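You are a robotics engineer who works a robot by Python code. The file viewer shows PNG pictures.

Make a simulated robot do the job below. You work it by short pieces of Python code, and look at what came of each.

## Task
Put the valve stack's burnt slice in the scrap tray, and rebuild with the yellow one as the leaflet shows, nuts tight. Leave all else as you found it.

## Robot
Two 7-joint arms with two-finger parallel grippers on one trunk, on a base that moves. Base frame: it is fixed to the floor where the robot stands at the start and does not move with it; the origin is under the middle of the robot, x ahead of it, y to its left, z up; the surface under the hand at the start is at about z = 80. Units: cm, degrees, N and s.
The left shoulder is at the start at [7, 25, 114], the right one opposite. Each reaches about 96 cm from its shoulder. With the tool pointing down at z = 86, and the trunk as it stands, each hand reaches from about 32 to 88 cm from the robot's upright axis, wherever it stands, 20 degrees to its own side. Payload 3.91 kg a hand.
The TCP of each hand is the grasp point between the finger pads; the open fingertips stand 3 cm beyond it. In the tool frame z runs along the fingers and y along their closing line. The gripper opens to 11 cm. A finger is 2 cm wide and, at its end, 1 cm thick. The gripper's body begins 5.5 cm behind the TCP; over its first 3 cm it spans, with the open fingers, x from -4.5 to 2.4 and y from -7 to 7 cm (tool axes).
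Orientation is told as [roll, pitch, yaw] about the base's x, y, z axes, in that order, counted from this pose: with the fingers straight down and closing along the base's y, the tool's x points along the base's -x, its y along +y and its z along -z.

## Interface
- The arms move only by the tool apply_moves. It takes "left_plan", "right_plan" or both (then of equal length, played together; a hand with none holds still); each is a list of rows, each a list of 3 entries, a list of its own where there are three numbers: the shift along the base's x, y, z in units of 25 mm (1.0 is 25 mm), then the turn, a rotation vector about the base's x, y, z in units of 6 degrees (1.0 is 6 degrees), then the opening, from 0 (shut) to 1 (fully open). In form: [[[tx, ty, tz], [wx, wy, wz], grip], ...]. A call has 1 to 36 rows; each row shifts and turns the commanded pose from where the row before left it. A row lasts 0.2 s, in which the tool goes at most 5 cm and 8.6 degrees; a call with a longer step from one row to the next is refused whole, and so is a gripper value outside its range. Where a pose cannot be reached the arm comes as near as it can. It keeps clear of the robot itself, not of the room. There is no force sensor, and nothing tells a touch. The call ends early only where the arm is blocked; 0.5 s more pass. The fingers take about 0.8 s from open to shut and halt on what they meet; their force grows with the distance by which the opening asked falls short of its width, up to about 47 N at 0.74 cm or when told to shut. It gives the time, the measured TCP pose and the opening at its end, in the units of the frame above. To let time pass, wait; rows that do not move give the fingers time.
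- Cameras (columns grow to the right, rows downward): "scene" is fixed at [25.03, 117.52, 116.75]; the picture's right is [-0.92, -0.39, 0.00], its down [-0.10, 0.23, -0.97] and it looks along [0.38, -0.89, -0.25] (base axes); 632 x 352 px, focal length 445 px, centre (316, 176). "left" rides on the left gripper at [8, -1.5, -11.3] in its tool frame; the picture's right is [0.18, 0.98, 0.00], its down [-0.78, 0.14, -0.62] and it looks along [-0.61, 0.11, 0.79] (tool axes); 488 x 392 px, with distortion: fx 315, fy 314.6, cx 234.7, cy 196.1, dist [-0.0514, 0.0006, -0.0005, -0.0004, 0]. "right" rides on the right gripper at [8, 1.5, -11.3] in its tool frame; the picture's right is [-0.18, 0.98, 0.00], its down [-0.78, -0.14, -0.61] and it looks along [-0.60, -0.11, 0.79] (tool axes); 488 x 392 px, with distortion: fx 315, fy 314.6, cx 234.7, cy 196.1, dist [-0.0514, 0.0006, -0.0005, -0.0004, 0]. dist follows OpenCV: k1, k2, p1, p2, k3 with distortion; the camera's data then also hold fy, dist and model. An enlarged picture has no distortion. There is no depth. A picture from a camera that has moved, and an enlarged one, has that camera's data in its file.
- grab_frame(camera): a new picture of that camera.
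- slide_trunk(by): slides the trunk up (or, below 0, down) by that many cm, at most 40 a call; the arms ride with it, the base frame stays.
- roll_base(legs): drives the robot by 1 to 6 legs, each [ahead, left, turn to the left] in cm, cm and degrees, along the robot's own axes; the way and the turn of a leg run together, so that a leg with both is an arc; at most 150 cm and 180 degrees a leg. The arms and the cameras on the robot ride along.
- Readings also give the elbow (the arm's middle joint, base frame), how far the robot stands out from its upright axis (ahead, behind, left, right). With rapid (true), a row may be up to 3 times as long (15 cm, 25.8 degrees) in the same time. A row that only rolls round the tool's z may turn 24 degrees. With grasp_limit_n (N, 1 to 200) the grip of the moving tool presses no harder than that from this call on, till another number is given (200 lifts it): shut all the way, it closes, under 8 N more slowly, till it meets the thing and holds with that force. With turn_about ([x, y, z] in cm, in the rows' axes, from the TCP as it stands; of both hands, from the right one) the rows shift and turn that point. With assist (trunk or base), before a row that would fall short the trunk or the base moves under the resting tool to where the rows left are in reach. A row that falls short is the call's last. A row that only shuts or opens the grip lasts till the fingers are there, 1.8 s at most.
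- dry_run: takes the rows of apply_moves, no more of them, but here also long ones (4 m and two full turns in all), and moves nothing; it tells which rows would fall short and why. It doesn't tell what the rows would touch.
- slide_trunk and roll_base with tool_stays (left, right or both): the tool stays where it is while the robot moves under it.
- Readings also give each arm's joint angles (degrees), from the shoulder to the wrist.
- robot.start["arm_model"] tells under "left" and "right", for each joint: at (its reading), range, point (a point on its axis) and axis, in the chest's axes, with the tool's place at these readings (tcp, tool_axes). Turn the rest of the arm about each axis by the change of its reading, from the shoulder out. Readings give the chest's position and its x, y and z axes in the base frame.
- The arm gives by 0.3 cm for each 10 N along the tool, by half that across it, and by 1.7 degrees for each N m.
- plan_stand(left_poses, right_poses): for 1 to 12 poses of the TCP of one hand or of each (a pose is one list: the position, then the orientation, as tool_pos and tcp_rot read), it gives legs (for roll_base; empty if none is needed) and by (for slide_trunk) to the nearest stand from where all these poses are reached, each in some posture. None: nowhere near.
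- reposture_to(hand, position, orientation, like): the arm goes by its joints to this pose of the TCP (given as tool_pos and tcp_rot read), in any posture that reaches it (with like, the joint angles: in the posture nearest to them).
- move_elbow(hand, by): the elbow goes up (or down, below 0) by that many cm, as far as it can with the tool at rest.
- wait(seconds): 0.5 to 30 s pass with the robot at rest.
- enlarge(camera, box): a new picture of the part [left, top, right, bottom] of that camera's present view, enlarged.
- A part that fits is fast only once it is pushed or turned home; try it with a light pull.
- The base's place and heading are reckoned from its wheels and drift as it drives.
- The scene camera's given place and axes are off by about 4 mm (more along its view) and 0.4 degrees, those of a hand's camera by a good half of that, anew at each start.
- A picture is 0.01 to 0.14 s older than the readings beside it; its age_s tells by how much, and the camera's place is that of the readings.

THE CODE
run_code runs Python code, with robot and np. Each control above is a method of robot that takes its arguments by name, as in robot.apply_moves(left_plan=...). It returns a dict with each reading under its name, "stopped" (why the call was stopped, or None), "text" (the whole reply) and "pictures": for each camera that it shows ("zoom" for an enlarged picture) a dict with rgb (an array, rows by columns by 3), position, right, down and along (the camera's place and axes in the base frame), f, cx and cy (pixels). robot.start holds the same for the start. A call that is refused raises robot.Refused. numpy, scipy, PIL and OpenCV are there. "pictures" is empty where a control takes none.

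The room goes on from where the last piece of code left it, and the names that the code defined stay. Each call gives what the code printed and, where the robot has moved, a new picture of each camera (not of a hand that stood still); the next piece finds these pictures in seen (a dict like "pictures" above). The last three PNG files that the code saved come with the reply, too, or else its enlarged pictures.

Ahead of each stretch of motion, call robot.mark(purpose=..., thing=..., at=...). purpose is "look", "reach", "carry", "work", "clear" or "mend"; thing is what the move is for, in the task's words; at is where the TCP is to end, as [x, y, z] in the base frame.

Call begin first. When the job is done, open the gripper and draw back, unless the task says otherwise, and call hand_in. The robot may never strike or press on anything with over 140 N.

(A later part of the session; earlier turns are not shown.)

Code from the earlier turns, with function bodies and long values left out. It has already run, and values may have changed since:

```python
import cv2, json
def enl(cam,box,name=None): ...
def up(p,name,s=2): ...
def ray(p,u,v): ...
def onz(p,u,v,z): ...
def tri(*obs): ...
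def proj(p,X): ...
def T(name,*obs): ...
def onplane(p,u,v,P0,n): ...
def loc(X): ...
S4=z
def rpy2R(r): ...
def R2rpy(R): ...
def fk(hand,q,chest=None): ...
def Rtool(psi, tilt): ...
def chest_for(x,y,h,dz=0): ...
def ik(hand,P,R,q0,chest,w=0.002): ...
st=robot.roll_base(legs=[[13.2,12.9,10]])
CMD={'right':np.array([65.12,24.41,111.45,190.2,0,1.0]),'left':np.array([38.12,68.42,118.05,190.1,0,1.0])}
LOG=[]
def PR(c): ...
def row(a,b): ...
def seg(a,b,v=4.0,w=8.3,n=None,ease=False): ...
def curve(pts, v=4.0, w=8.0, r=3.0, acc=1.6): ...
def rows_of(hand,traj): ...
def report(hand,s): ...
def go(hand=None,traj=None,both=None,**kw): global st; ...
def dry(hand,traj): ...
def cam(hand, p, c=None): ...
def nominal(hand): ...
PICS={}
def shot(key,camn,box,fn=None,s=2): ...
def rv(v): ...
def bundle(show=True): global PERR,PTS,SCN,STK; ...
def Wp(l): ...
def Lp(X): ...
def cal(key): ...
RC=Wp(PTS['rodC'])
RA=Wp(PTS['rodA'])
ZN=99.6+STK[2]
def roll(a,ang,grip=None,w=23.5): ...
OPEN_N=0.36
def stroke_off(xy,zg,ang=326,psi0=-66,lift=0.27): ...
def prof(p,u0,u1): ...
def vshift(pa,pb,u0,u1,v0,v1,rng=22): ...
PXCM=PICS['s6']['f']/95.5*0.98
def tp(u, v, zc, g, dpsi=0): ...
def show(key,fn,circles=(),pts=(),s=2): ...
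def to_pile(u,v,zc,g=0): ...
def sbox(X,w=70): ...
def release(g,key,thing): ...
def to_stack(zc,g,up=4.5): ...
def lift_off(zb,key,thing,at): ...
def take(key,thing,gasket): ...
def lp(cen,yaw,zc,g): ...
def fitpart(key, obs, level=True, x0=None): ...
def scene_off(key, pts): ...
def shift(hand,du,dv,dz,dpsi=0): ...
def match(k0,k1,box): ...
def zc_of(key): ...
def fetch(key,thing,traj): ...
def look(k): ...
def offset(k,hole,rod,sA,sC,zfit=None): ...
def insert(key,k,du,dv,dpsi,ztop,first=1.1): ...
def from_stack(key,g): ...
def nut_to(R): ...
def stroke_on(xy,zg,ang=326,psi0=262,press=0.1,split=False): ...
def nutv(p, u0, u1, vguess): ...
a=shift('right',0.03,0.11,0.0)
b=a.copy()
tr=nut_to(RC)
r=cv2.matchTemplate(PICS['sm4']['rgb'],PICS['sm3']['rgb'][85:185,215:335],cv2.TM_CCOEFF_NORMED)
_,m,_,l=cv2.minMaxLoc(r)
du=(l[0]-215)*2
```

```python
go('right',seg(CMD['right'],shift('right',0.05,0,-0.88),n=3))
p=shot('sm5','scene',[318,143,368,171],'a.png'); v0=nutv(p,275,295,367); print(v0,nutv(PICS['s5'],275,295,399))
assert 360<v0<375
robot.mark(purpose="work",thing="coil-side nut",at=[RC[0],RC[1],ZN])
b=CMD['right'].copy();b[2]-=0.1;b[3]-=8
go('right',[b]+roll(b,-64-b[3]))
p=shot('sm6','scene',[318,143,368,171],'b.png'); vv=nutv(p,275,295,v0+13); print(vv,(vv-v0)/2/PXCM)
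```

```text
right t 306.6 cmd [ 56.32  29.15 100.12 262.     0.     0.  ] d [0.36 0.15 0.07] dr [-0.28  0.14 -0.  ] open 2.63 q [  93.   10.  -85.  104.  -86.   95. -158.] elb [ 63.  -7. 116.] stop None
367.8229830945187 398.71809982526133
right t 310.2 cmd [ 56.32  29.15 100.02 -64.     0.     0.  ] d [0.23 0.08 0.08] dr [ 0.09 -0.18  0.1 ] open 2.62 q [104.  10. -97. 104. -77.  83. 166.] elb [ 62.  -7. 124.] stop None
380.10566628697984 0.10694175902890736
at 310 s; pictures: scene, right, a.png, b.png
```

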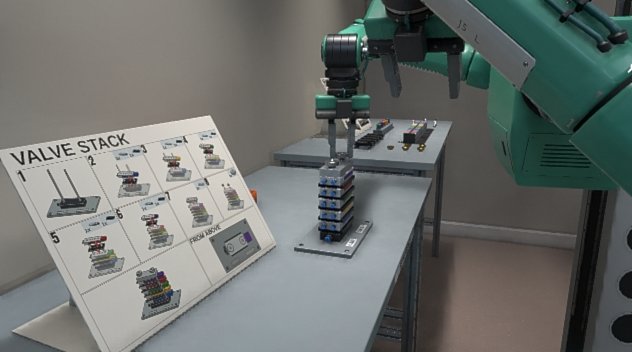

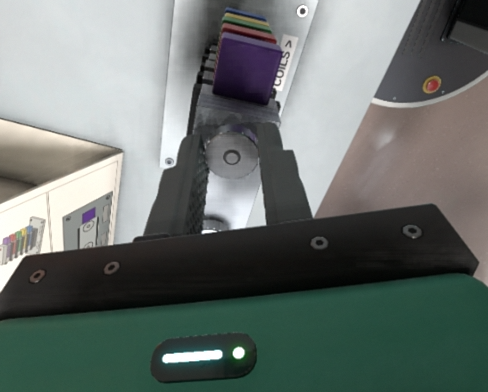

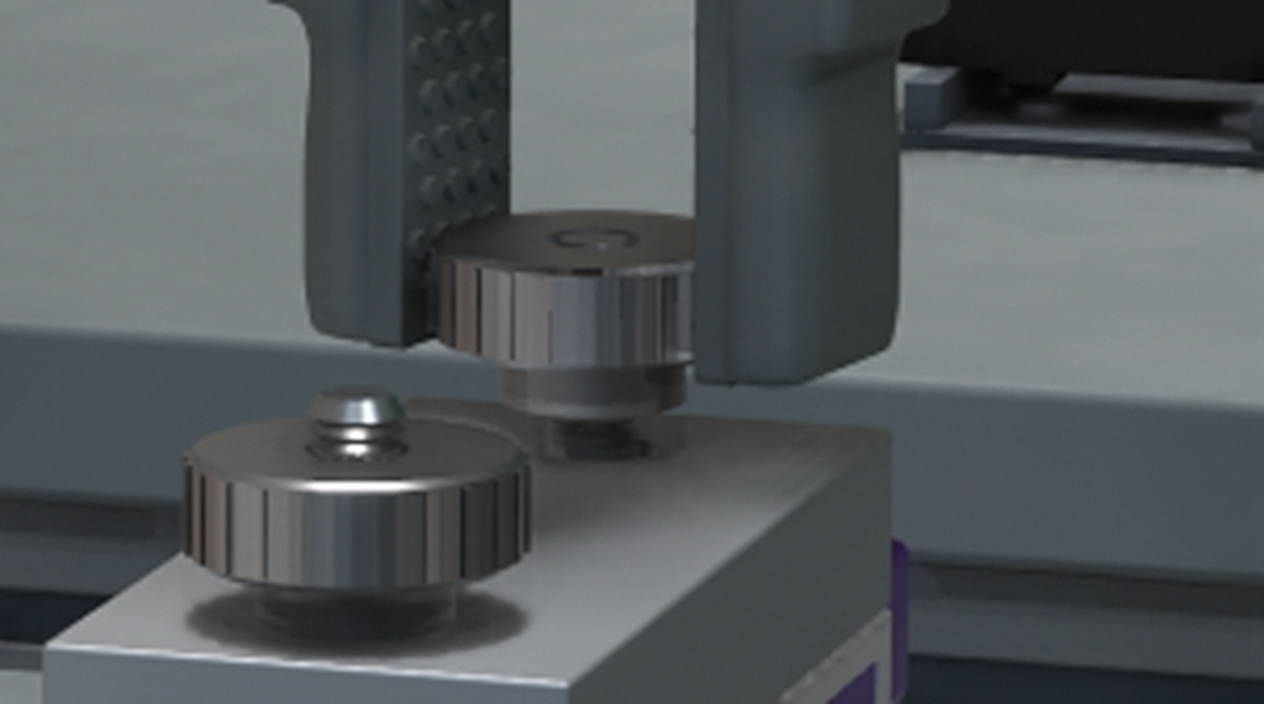

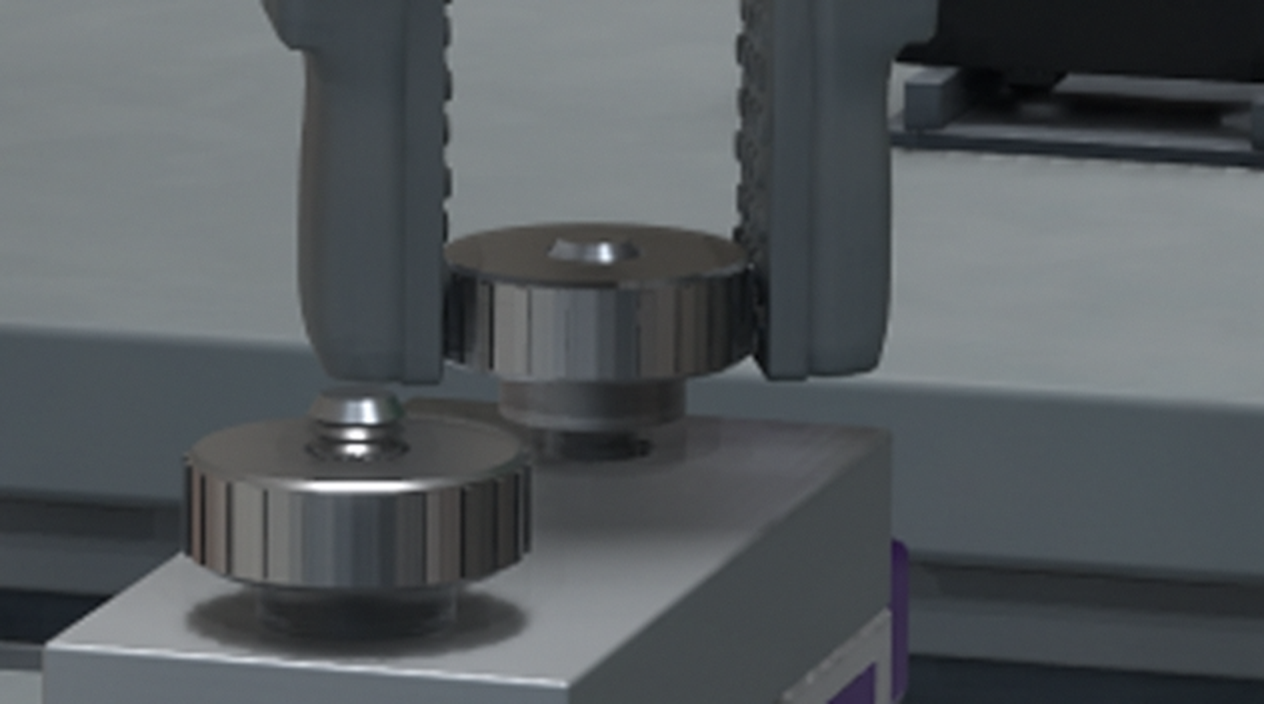

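```python
RC2=RC+[-0.05,0,0]
for i in range(3):
    rise=(424.7-vv)/(2*PXCM)
    go('right',stroke_on(RC2,ZN+rise,psi0=265))
    p=shot('sm%d'%(7+i),'scene',[318,143,368,171],'abc'[i]+'.png')
    v2=nutv(p,275,295,vv+12);print('edge',v2,'down',(v2-vv)/2/PXCM); ok=0.08<(v2-vv)/2/PXCM<0.14; vv=v2
    if not ok: break
```

```text
right t 318.8 cmd [ 56.36  29.19  99.98 -61.     0.     0.  ] d [ 0.31  0.04 -0.  ] dr [ 0.1  -0.17  0.2 ] open 2.69 q [104.  10. -96. 104. -78.  83. 163.] elb [ 62.  -7. 123.] stop None
edge 393.0137685695199 down 0.11238710159577839
right t 326.9 cmd [ 56.36  29.19  99.87 -61.     0.     0.  ] d [0.34 0.   0.16] dr [0.22 0.01 0.2 ] open 2.69 q [103.  10. -96. 104. -78.  83. 163.] elb [ 62.  -8. 123.] stop None
edge 406.58180671129935 down 0.11813297165751095
right t 335.1 cmd [ 56.36  29.19  99.75 -61.     0.     0.  ] d [0.36 0.03 0.15] dr [ 0.1  -0.17 -0.  ] open 2.69 q [103.  10. -96. 104. -79.  84. 163.] elb [ 62.  -7. 122.] stop None
edge 419.67822555436805 down 0.11402671925273831
at 335 s; pictures: scene, right, a.png, b.png, c.png
```

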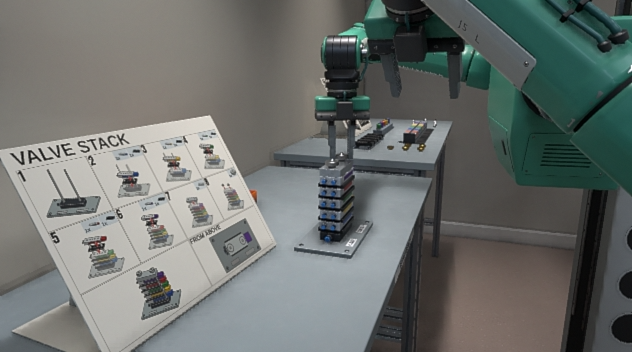

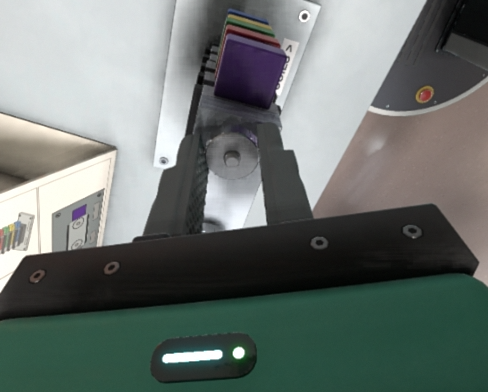

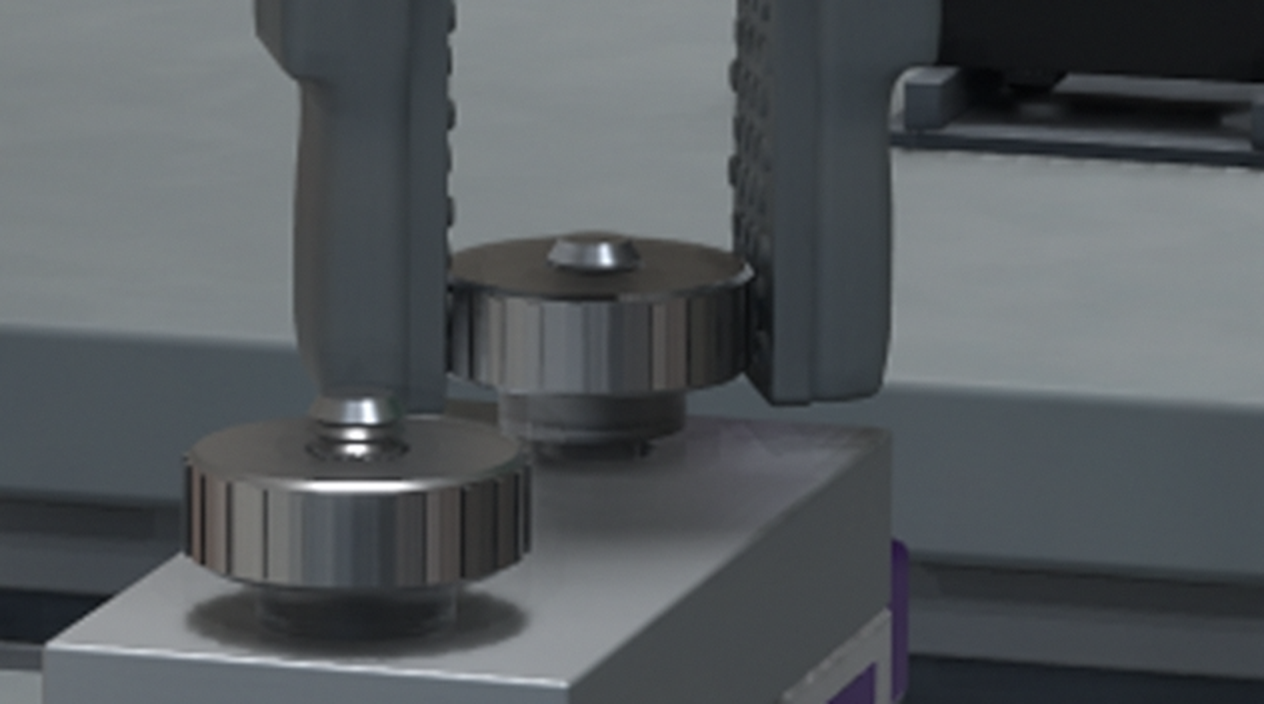

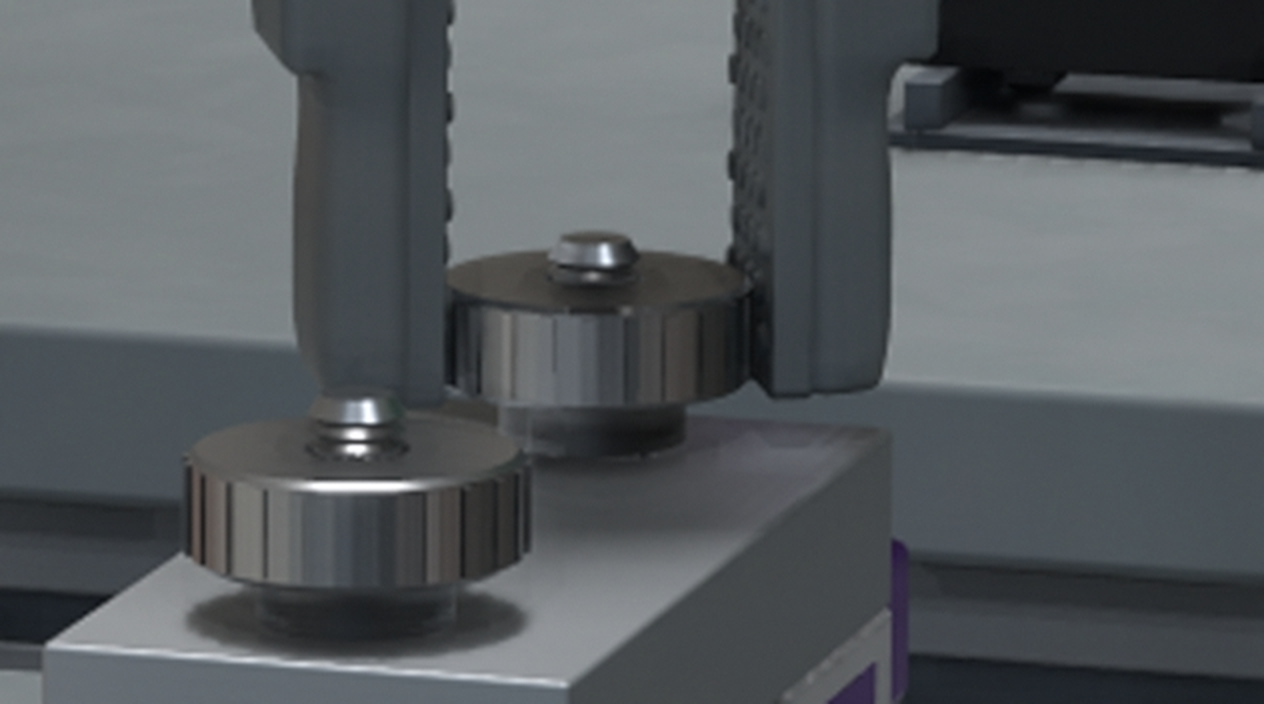

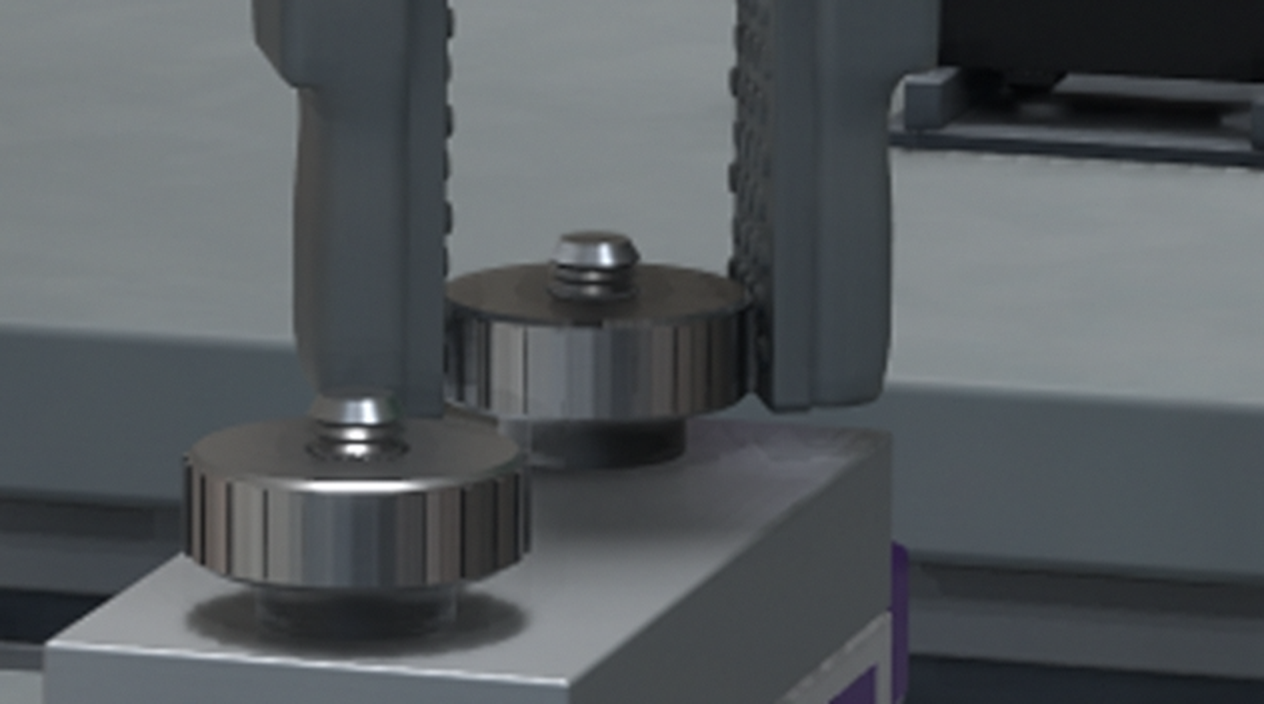

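```python
go('right',stroke_on(RC2,ZN+0.02,psi0=190,split=True)); shot('t0','right',[190,105,275,173],'a.png')
b=CMD['right'].copy();b[2]-=0.04;b[3]-=8
go('right',[b]+roll(b,-102,w=20)); shot('t1','right',[190,105,275,173],'b.png')
shot('st1','scene',[318,143,368,171],'c.png')
```

```text
right t 339.9 cmd [ 56.36  29.19  99.71 190.     0.     0.  ] d [0.37 0.09 0.17] dr [-0.1  -0.02  0.1 ] open 2.69 q [ 93.  10. -86. 104. -86.  94. -86.] elb [ 63.  -7. 116.] stop None
right t 341.7 cmd [56.36 29.19 99.67 80.    0.    0.  ] d [ 0.3   0.14 -0.05] dr [0.15 0.28 0.3 ] open 2.69 q [ 96.  11. -89. 104. -84.  90.  23.] elb [ 63.  -8. 118.] stop None
at 342 s; pictures: scene, right, a.png, b.png, c.png
```

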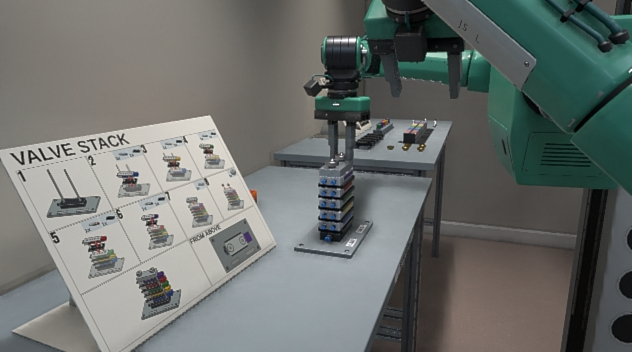

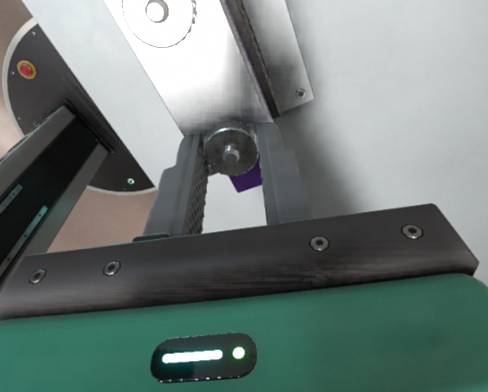

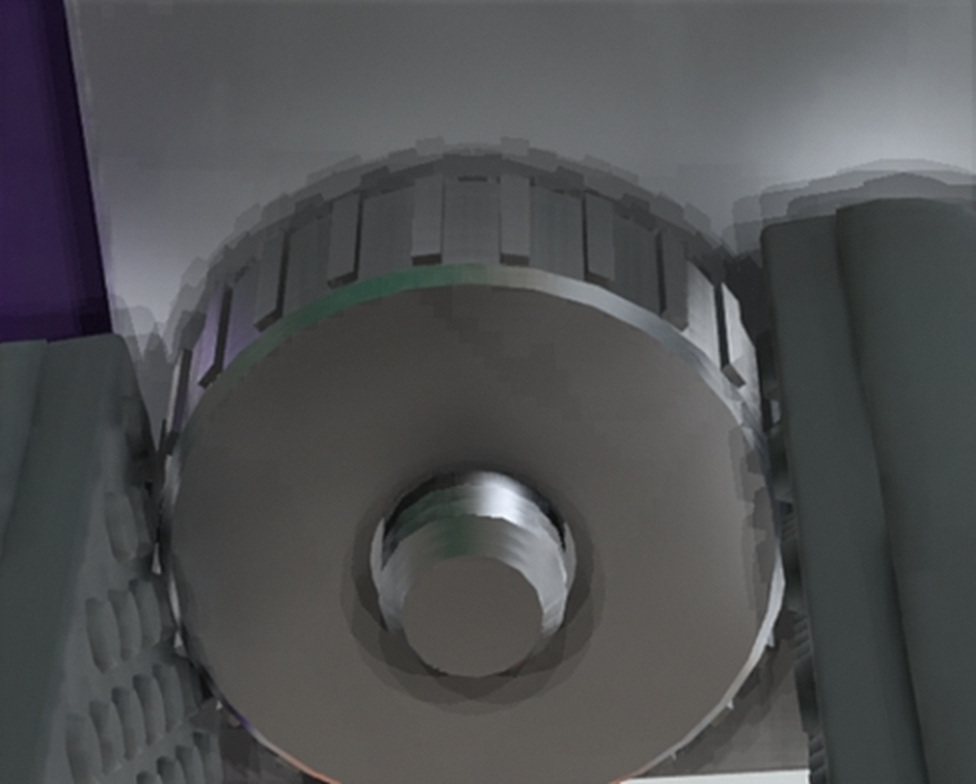

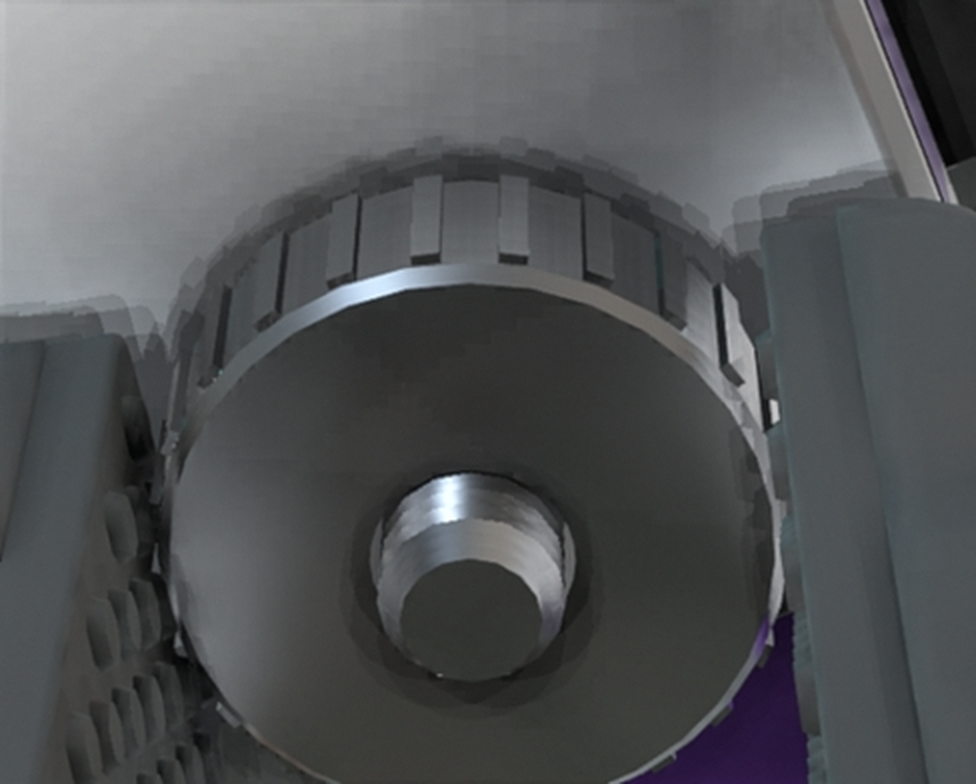

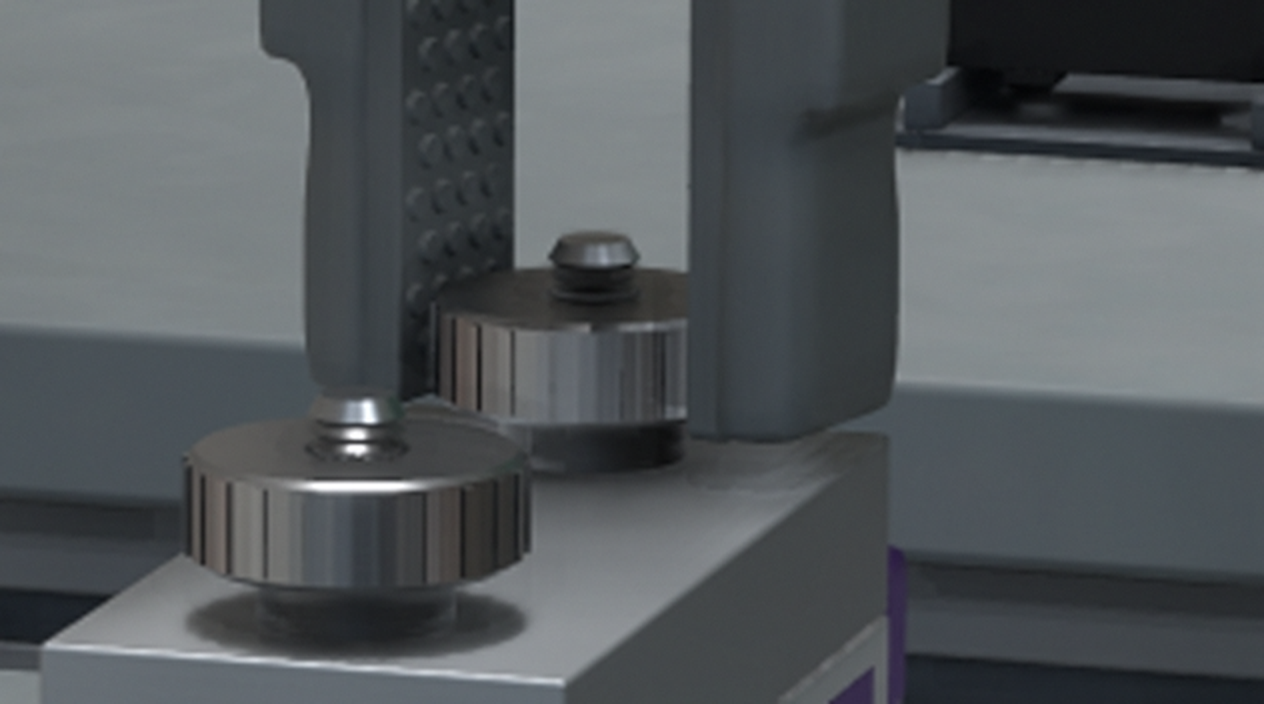

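```python
def ribs(k0,k1):
    f=lambda k:np.gradient(PICS[k]['rgb'].astype(float).mean(2)[100:122].mean(0))
    a,b=f(k0),f(k1);u=np.arange(175,300)
    r=[(np.corrcoef(np.abs(a[u]),np.abs(np.interp(u+s,np.arange(len(b)),b)))[0,1],s) for s in np.arange(-22,22,0.5)]
    c,s=max(r);return round(s/43.5*15,1),round(c,2)
def tighten(k0,steps,tag):
    for i,ang in enumerate(steps):
        b=CMD['right'].copy();b[3]-=ang
        go('right',seg(CMD['right'],b,n=int(np.ceil(ang/12))))
        shot(tag+str(i),'right',[190,105,275,173],'a.png'); sl=ribs(k0,tag+str(i)); lag=LOG[-1][3][2]; print('slip',sl,'lag',lag)
        if abs(sl[0])>2 or lag>1.3: break
print(ribs('t0','t1'))
tighten('t0',[37,22,22],'tc')
shot('st2','scene',[318,143,368,171],'c.png')
```

```text
(np.float64(-0.2), np.float64(0.95))
right t 342.9 cmd [56.36 29.19 99.67 43.    0.    0.  ] d [ 0.14  0.23 -0.02] dr [0.07 0.07 0.8 ] open 2.59 q [ 97.  11. -91. 104. -83.  89.  60.] elb [ 63.  -8. 119.] stop None
slip (np.float64(1.4), np.float64(0.81)) lag 0.7999997969203932
right t 343.6 cmd [56.36 29.19 99.67 21.    0.    0.  ] d [ 0.15  0.24 -0.03] dr [0.17 0.39 0.5 ] open 2.59 q [ 98.  11. -91. 104. -82.  88.  81.] elb [ 63.  -7. 120.] stop None
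slip (np.float64(0.9), np.float64(0.78)) lag 0.4992123172085299
right t 344.4 cmd [56.36 29.19 99.67 -1.    0.    0.  ] d [0.39 0.2  0.02] dr [0.3 0.2 1. ] open 2.65 q [ 99.  11. -92. 104. -82.  87. 103.] elb [ 63.  -8. 120.] stop None
slip (np.float64(5.0), np.float64(0.67)) lag 0.9994731011759928
at 344 s; pictures: scene, right, a.png, c.png
```

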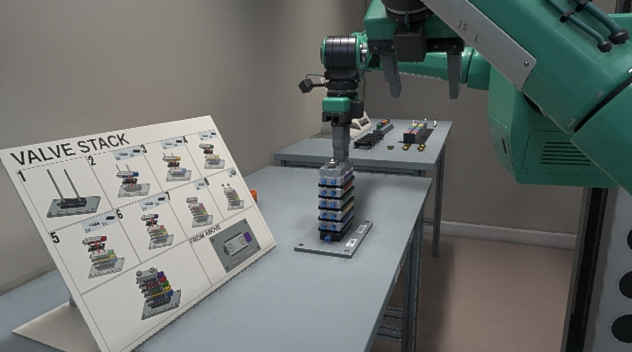

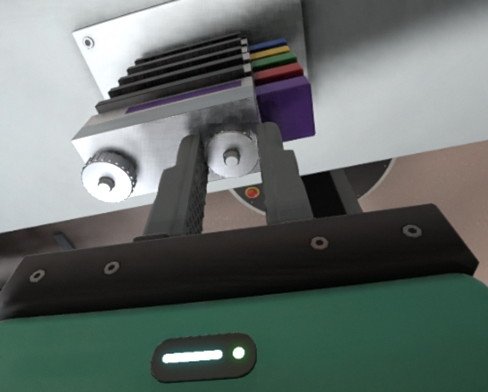

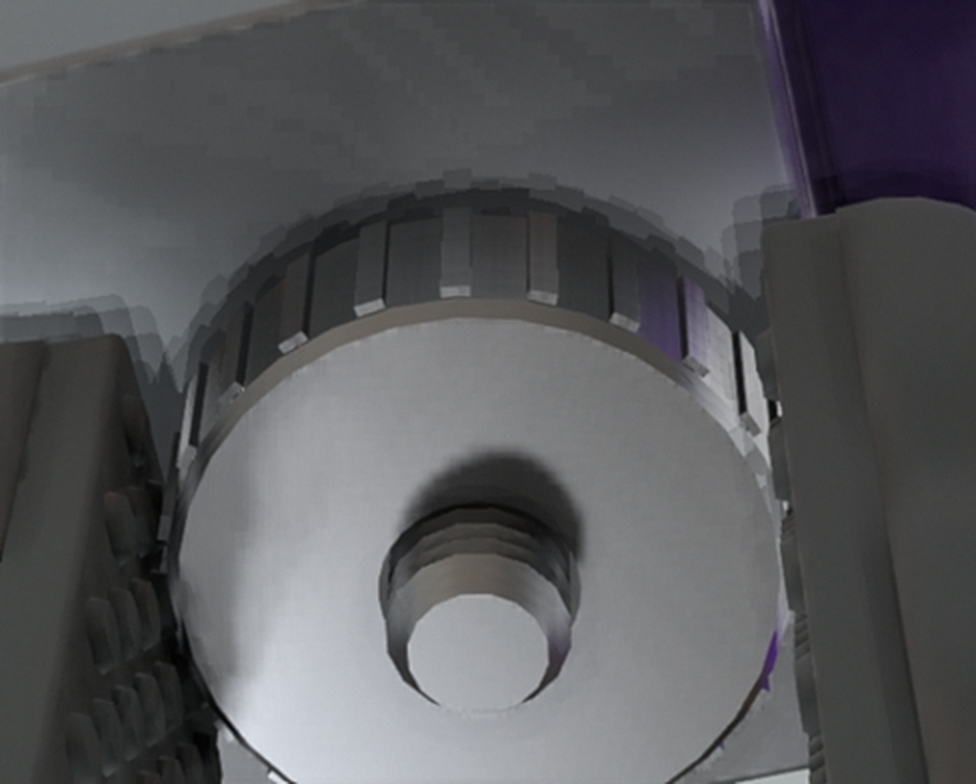

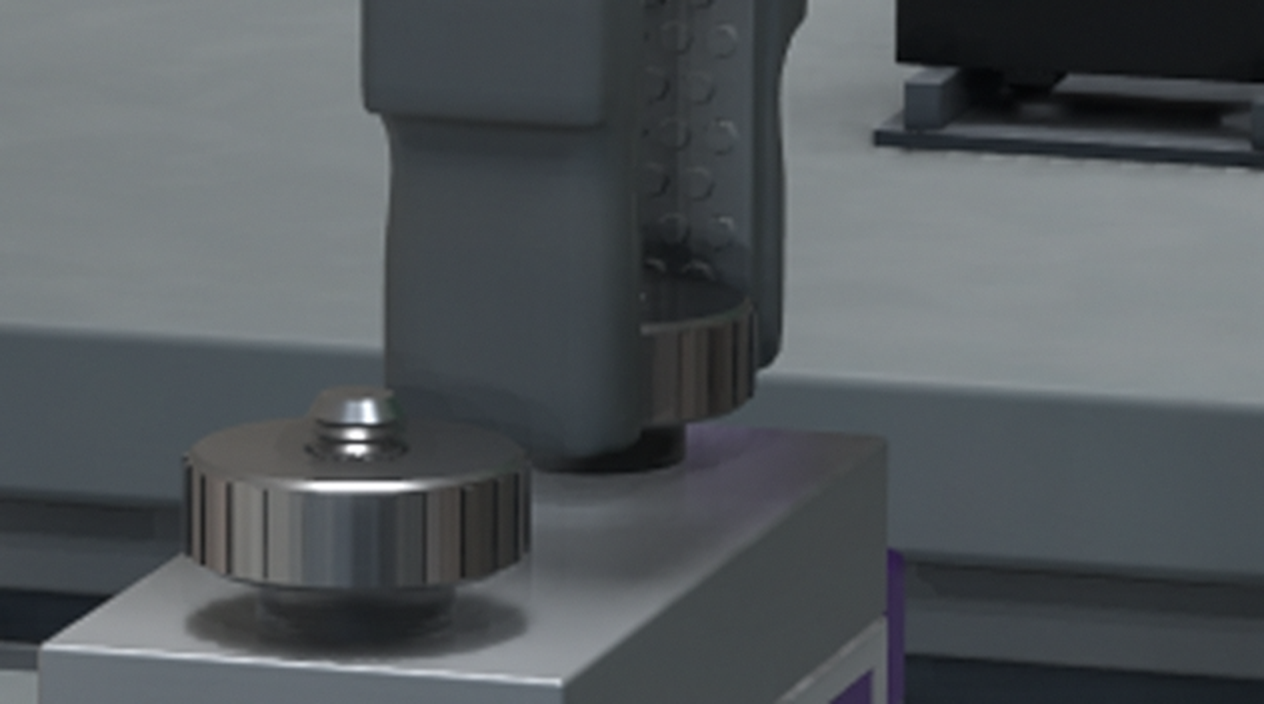

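```python
a=CMD['right'].copy();a[5]=OPEN_N
e=np.array([RA[0]-0.02,RA[1],ZN+0.02,150,0,OPEN_N])
robot.mark(purpose="reach",thing="air-side nut",at=list(e[:3]))
tr=[a]+curve([a,np.r_[a[:2],102.6,35,0,0.38],np.r_[e[:2],102.6,120,0,0.38],e],v=3,r=1.0,w=8.45,acc=2.2)
for t in tr[1:]: t[5]=OPEN_N
dry('right',tr); go('right',tr)
shot('u00','right',[160,90,310,210],'a.png'); shot('su0','scene',[310,150,362,179],'b.png')
```

```text
21 every row is in reach
right t 349.9 cmd [ 55.94  36.    99.71 150.     0.     0.36] d [ 0.33  0.01 -0.05] dr [-0.19 -0.12  0.3 ] open 3.96 q [ 93.   1. -87.  93. -87.  93. -47.] elb [ 62.  -1. 117.] stop None
at 350 s; pictures: scene, right, a.png, b.png
```

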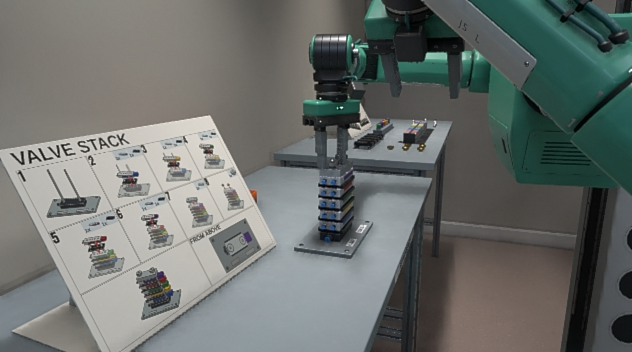

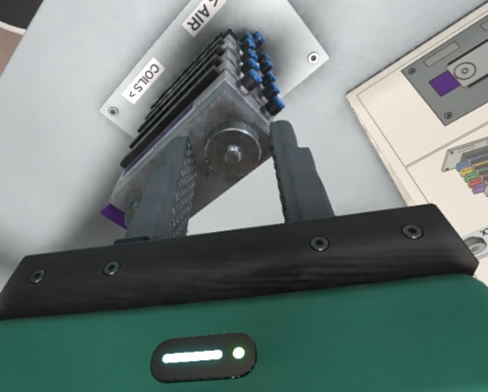

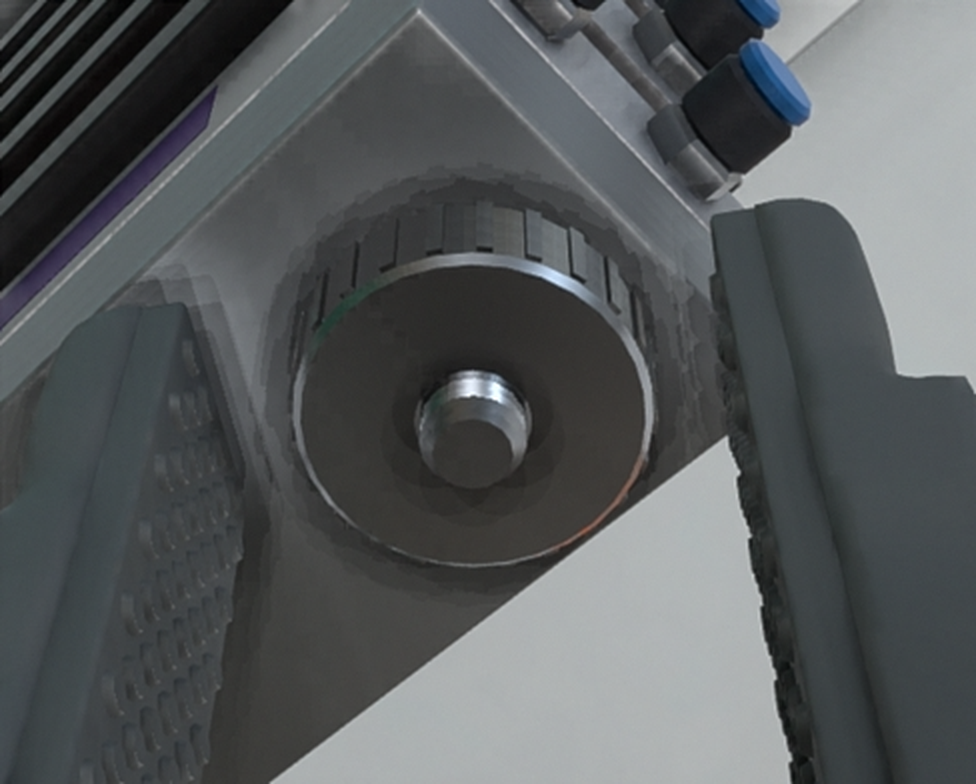

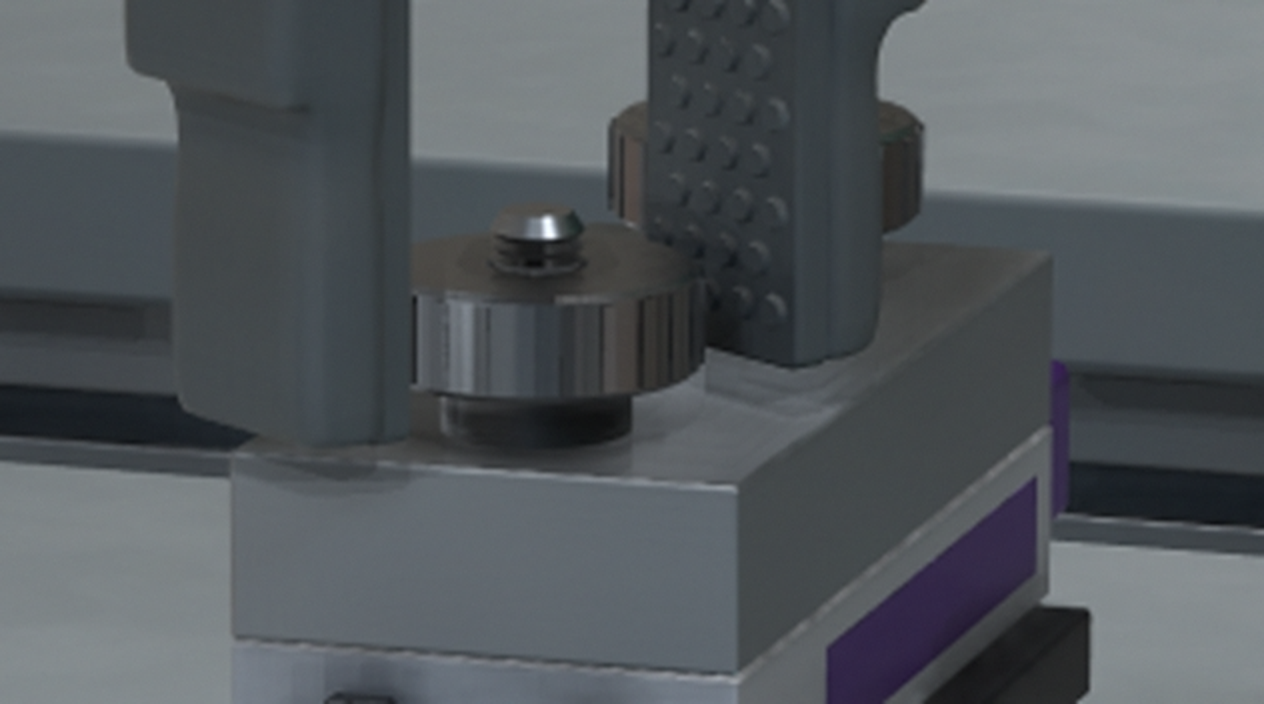

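```python
a=CMD['right'].copy();P,R=PR(a);a[:3]+=R@[0.11,0.03,0];b=a.copy();b[5]=0
robot.mark(purpose="work",thing="air-side nut",at=list(a[:3]))
go('right',[a,b]); shot('u0','right',[190,105,275,173],'c.png')
b=CMD['right'].copy();b[2]-=0.04;b[3]-=8
go('right',[b]+roll(b,-112,w=20)); shot('u1','right',[190,105,275,173],'b.png'); print(ribs('u0','u1'))
tighten('u0',[22,22,22,22],'ua')
```

```text
right t 350.6 cmd [ 55.86  36.08  99.71 150.     0.     0.  ] d [ 0.47  0.02 -0.2 ] dr [-0.19 -0.12  0.3 ] open 2.57 q [ 93.   1. -87.  93. -87.  93. -47.] elb [ 62.  -0. 117.] stop None
right t 352.7 cmd [55.86 36.08 99.67 30.    0.    0.  ] d [ 0.22  0.1  -0.1 ] dr [0.07 0.27 0.2 ] open 2.56 q [ 97.   1. -90.  93. -83.  90.  72.] elb [ 62.  -1. 119.] stop None
(np.float64(0.0), np.float64(0.89))
right t 353.4 cmd [55.86 36.08 99.67  8.    0.    0.  ] d [ 0.21  0.13 -0.11] dr [0.16 0.33 0.2 ] open 2.56 q [ 98.   1. -90.  93. -82.  89.  94.] elb [ 62.  -1. 119.] stop None
slip (np.float64(0.0), np.float64(0.82)) lag 0.19947574122112924
right t 354.2 cmd [ 55.86  36.08  99.67 -14.     0.     0.  ] d [ 0.41 -0.04  0.09] dr [-0.02 -0.1   0.7 ] open 2.67 q [ 98.   1. -91.  93. -82.  88. 116.] elb [ 62.  -1. 120.] stop None
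slip (np.float64(-1.0), np.float64(0.64)) lag 0.6999998223055923
right t 355.0 cmd [ 55.86  36.08  99.67 -36.     0.     0.  ] d [ 0.44 -0.07  0.1 ] dr [-0.12 -0.16  1.3 ] open 2.6 q [ 99.   1. -92.  93. -81.  88. 137.] elb [ 62.  -1. 120.] stop None
slip (np.float64(7.4), np.float64(0.42)) lag 1.2999986799682801
at 355 s; pictures: scene, right, c.png, b.png, a.png
```

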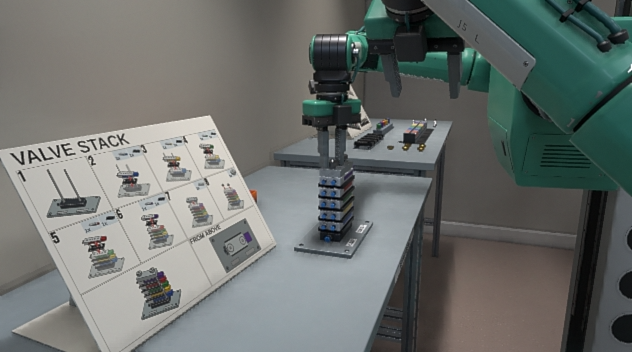

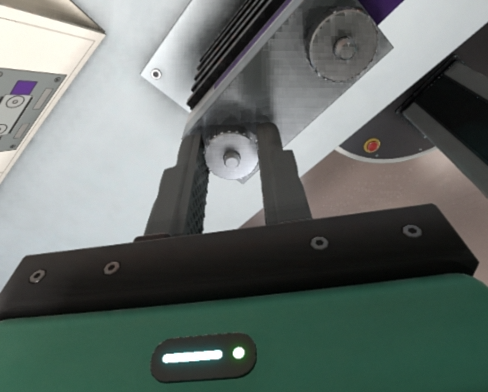

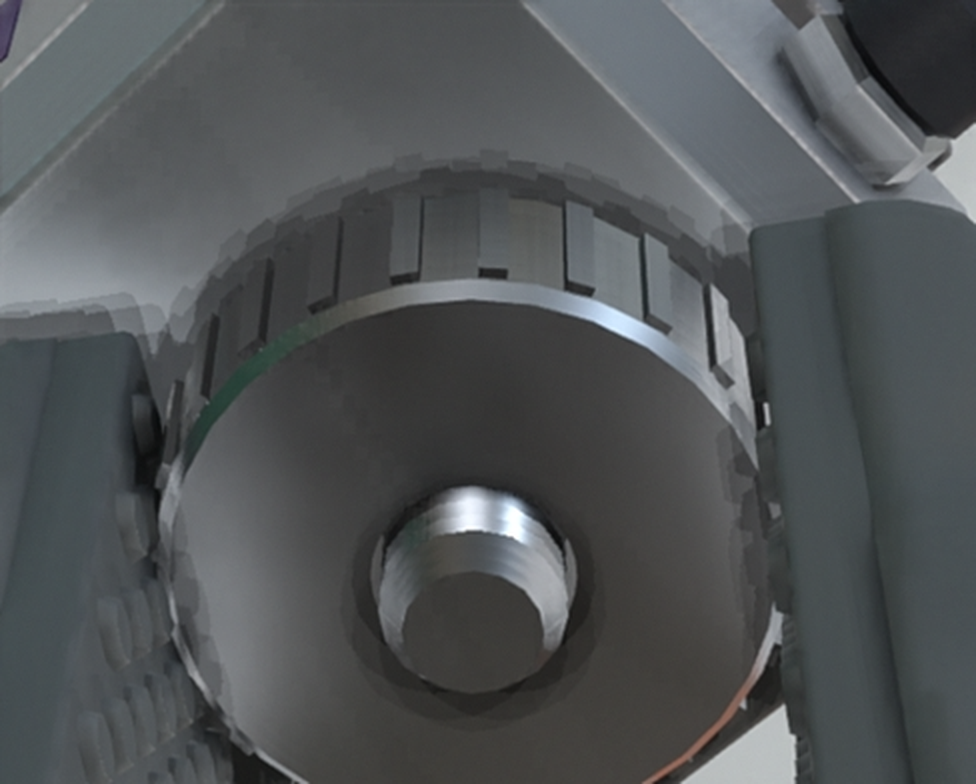

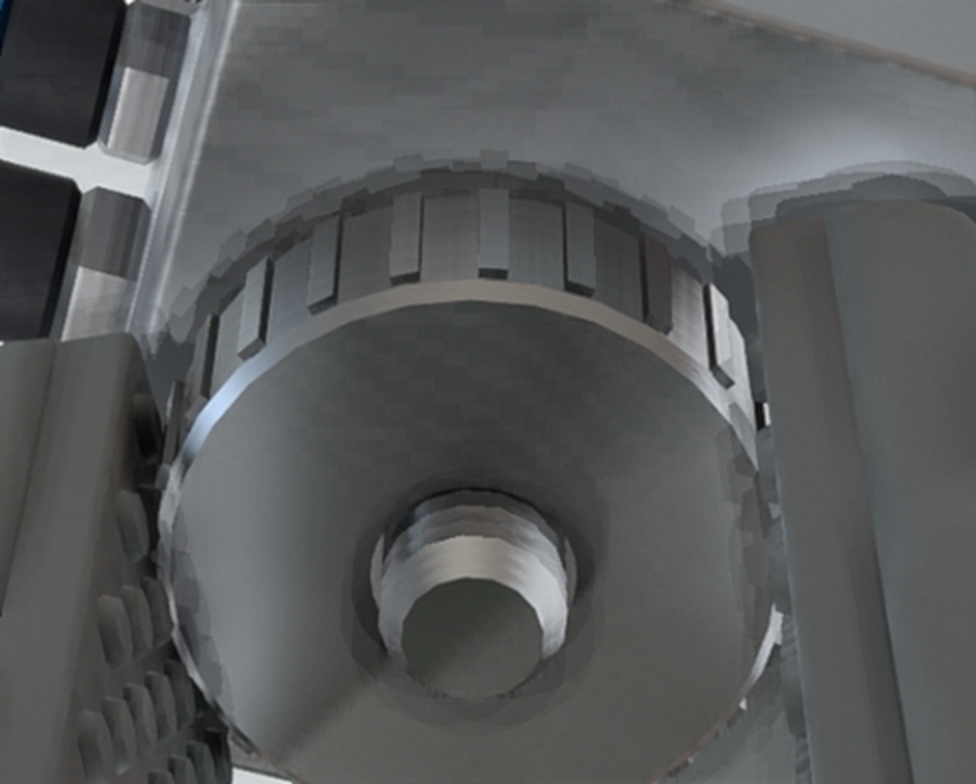

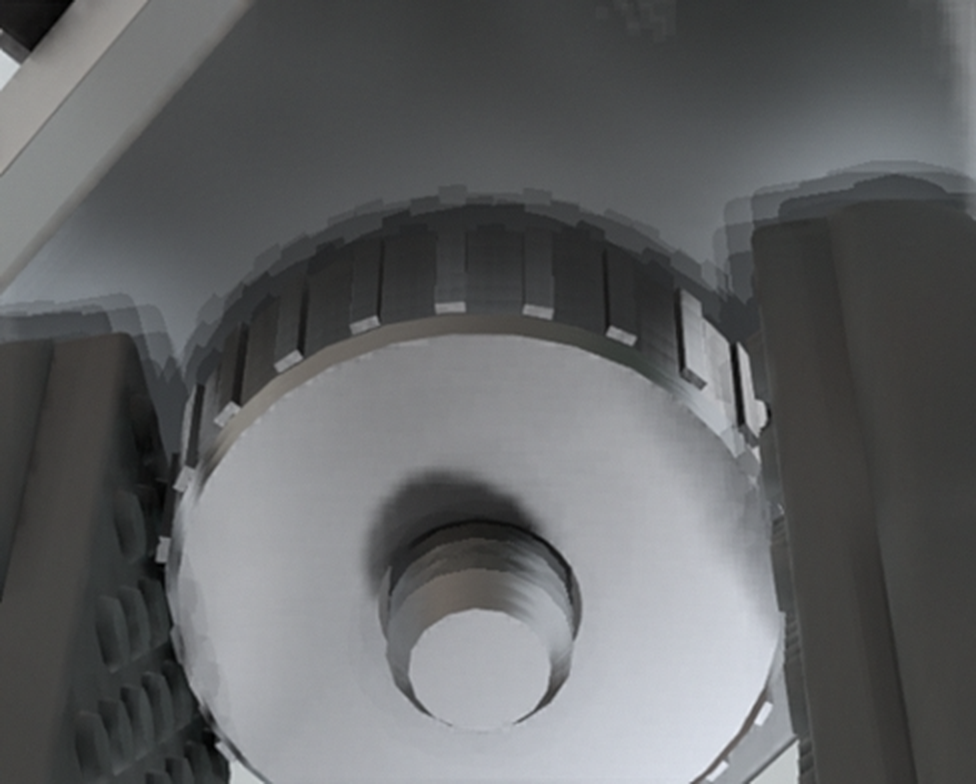

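```python
p=shot('sf0','scene',[310,150,362,179],'a.png'); up(S4,'b.png')
for q in (S4,p): print([round(x,1) for x in (nutv(q,262,282,404),nutv(q,392,408,239))])
```

```text
[np.float64(409.0), np.float64(240.5)]
[np.float64(406.3), np.float64(232.4)]
at 355 s; pictures: a.png, b.png
```

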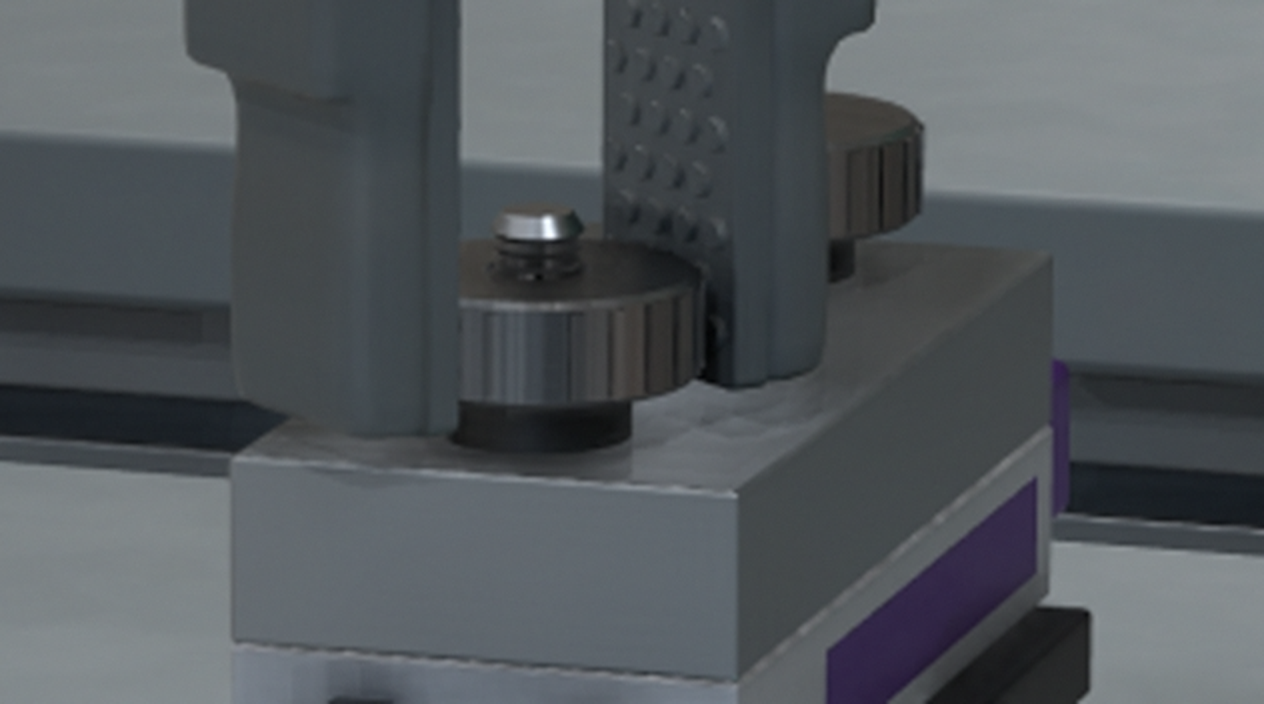

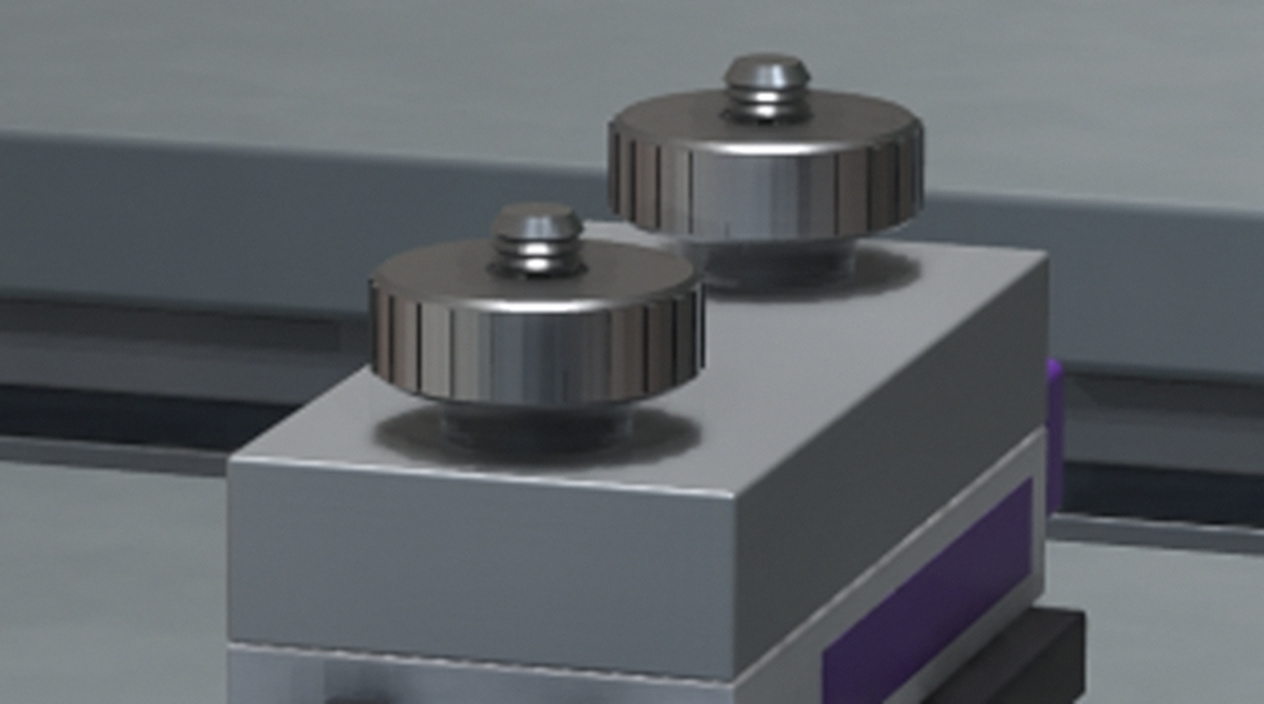

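```python
robot.mark(purpose="clear",thing="air-side nut",at=[52,20,114])
p0=CMD['right'].copy(); p1=p0.copy(); p1[5]=0.38
p2=p1.copy(); p2[2]+=9
p3=np.array([52,20,114,-10,0,1.0])
tr=curve([p1,p2,p3],r=3.0)
dry('right',[p1]+tr)
go('right',[p1]+tr)
```

```text
10 every row is in reach
right t 357.6 cmd [ 52.  20. 114. -10.   0.   1.] d [ 0.4   0.2  -0.06] dr [ 0.21  0.06 -0.1 ] open 11.01 q [108.  21. -77. 114. -67. 100. 117.] elb [ 61. -16. 125.] stop None
at 358 s; pictures: scene, right
```

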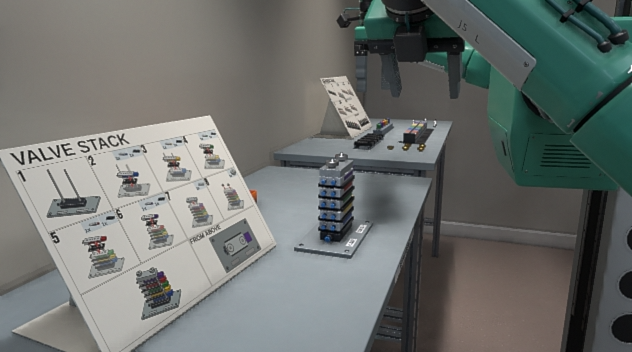

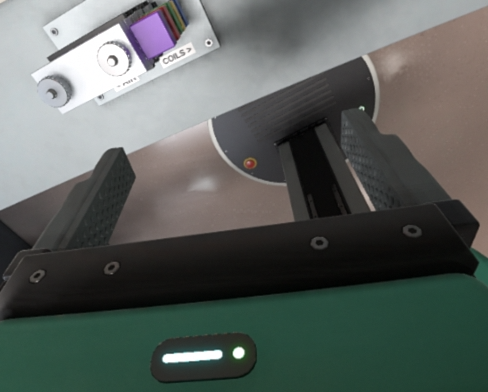

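```python
from PIL import Image
a=shot('fin0','scene',[310,150,362,179])
b=shot('fin1','scene',[280,145,390,257],'b.png')
c=shot('fin2','right',[10,0,240,130],'c.png')
A=np.vstack([S4['rgb'] if isinstance(S4,dict) else S4,a['rgb']])
Image.fromarray(A).resize((int(A.shape[1]*1.5),int(A.shape[0]*1.5)),Image.LANCZOS).save('a.png')
```

```text
at 358 s; pictures: b.png, c.png, a.png
```

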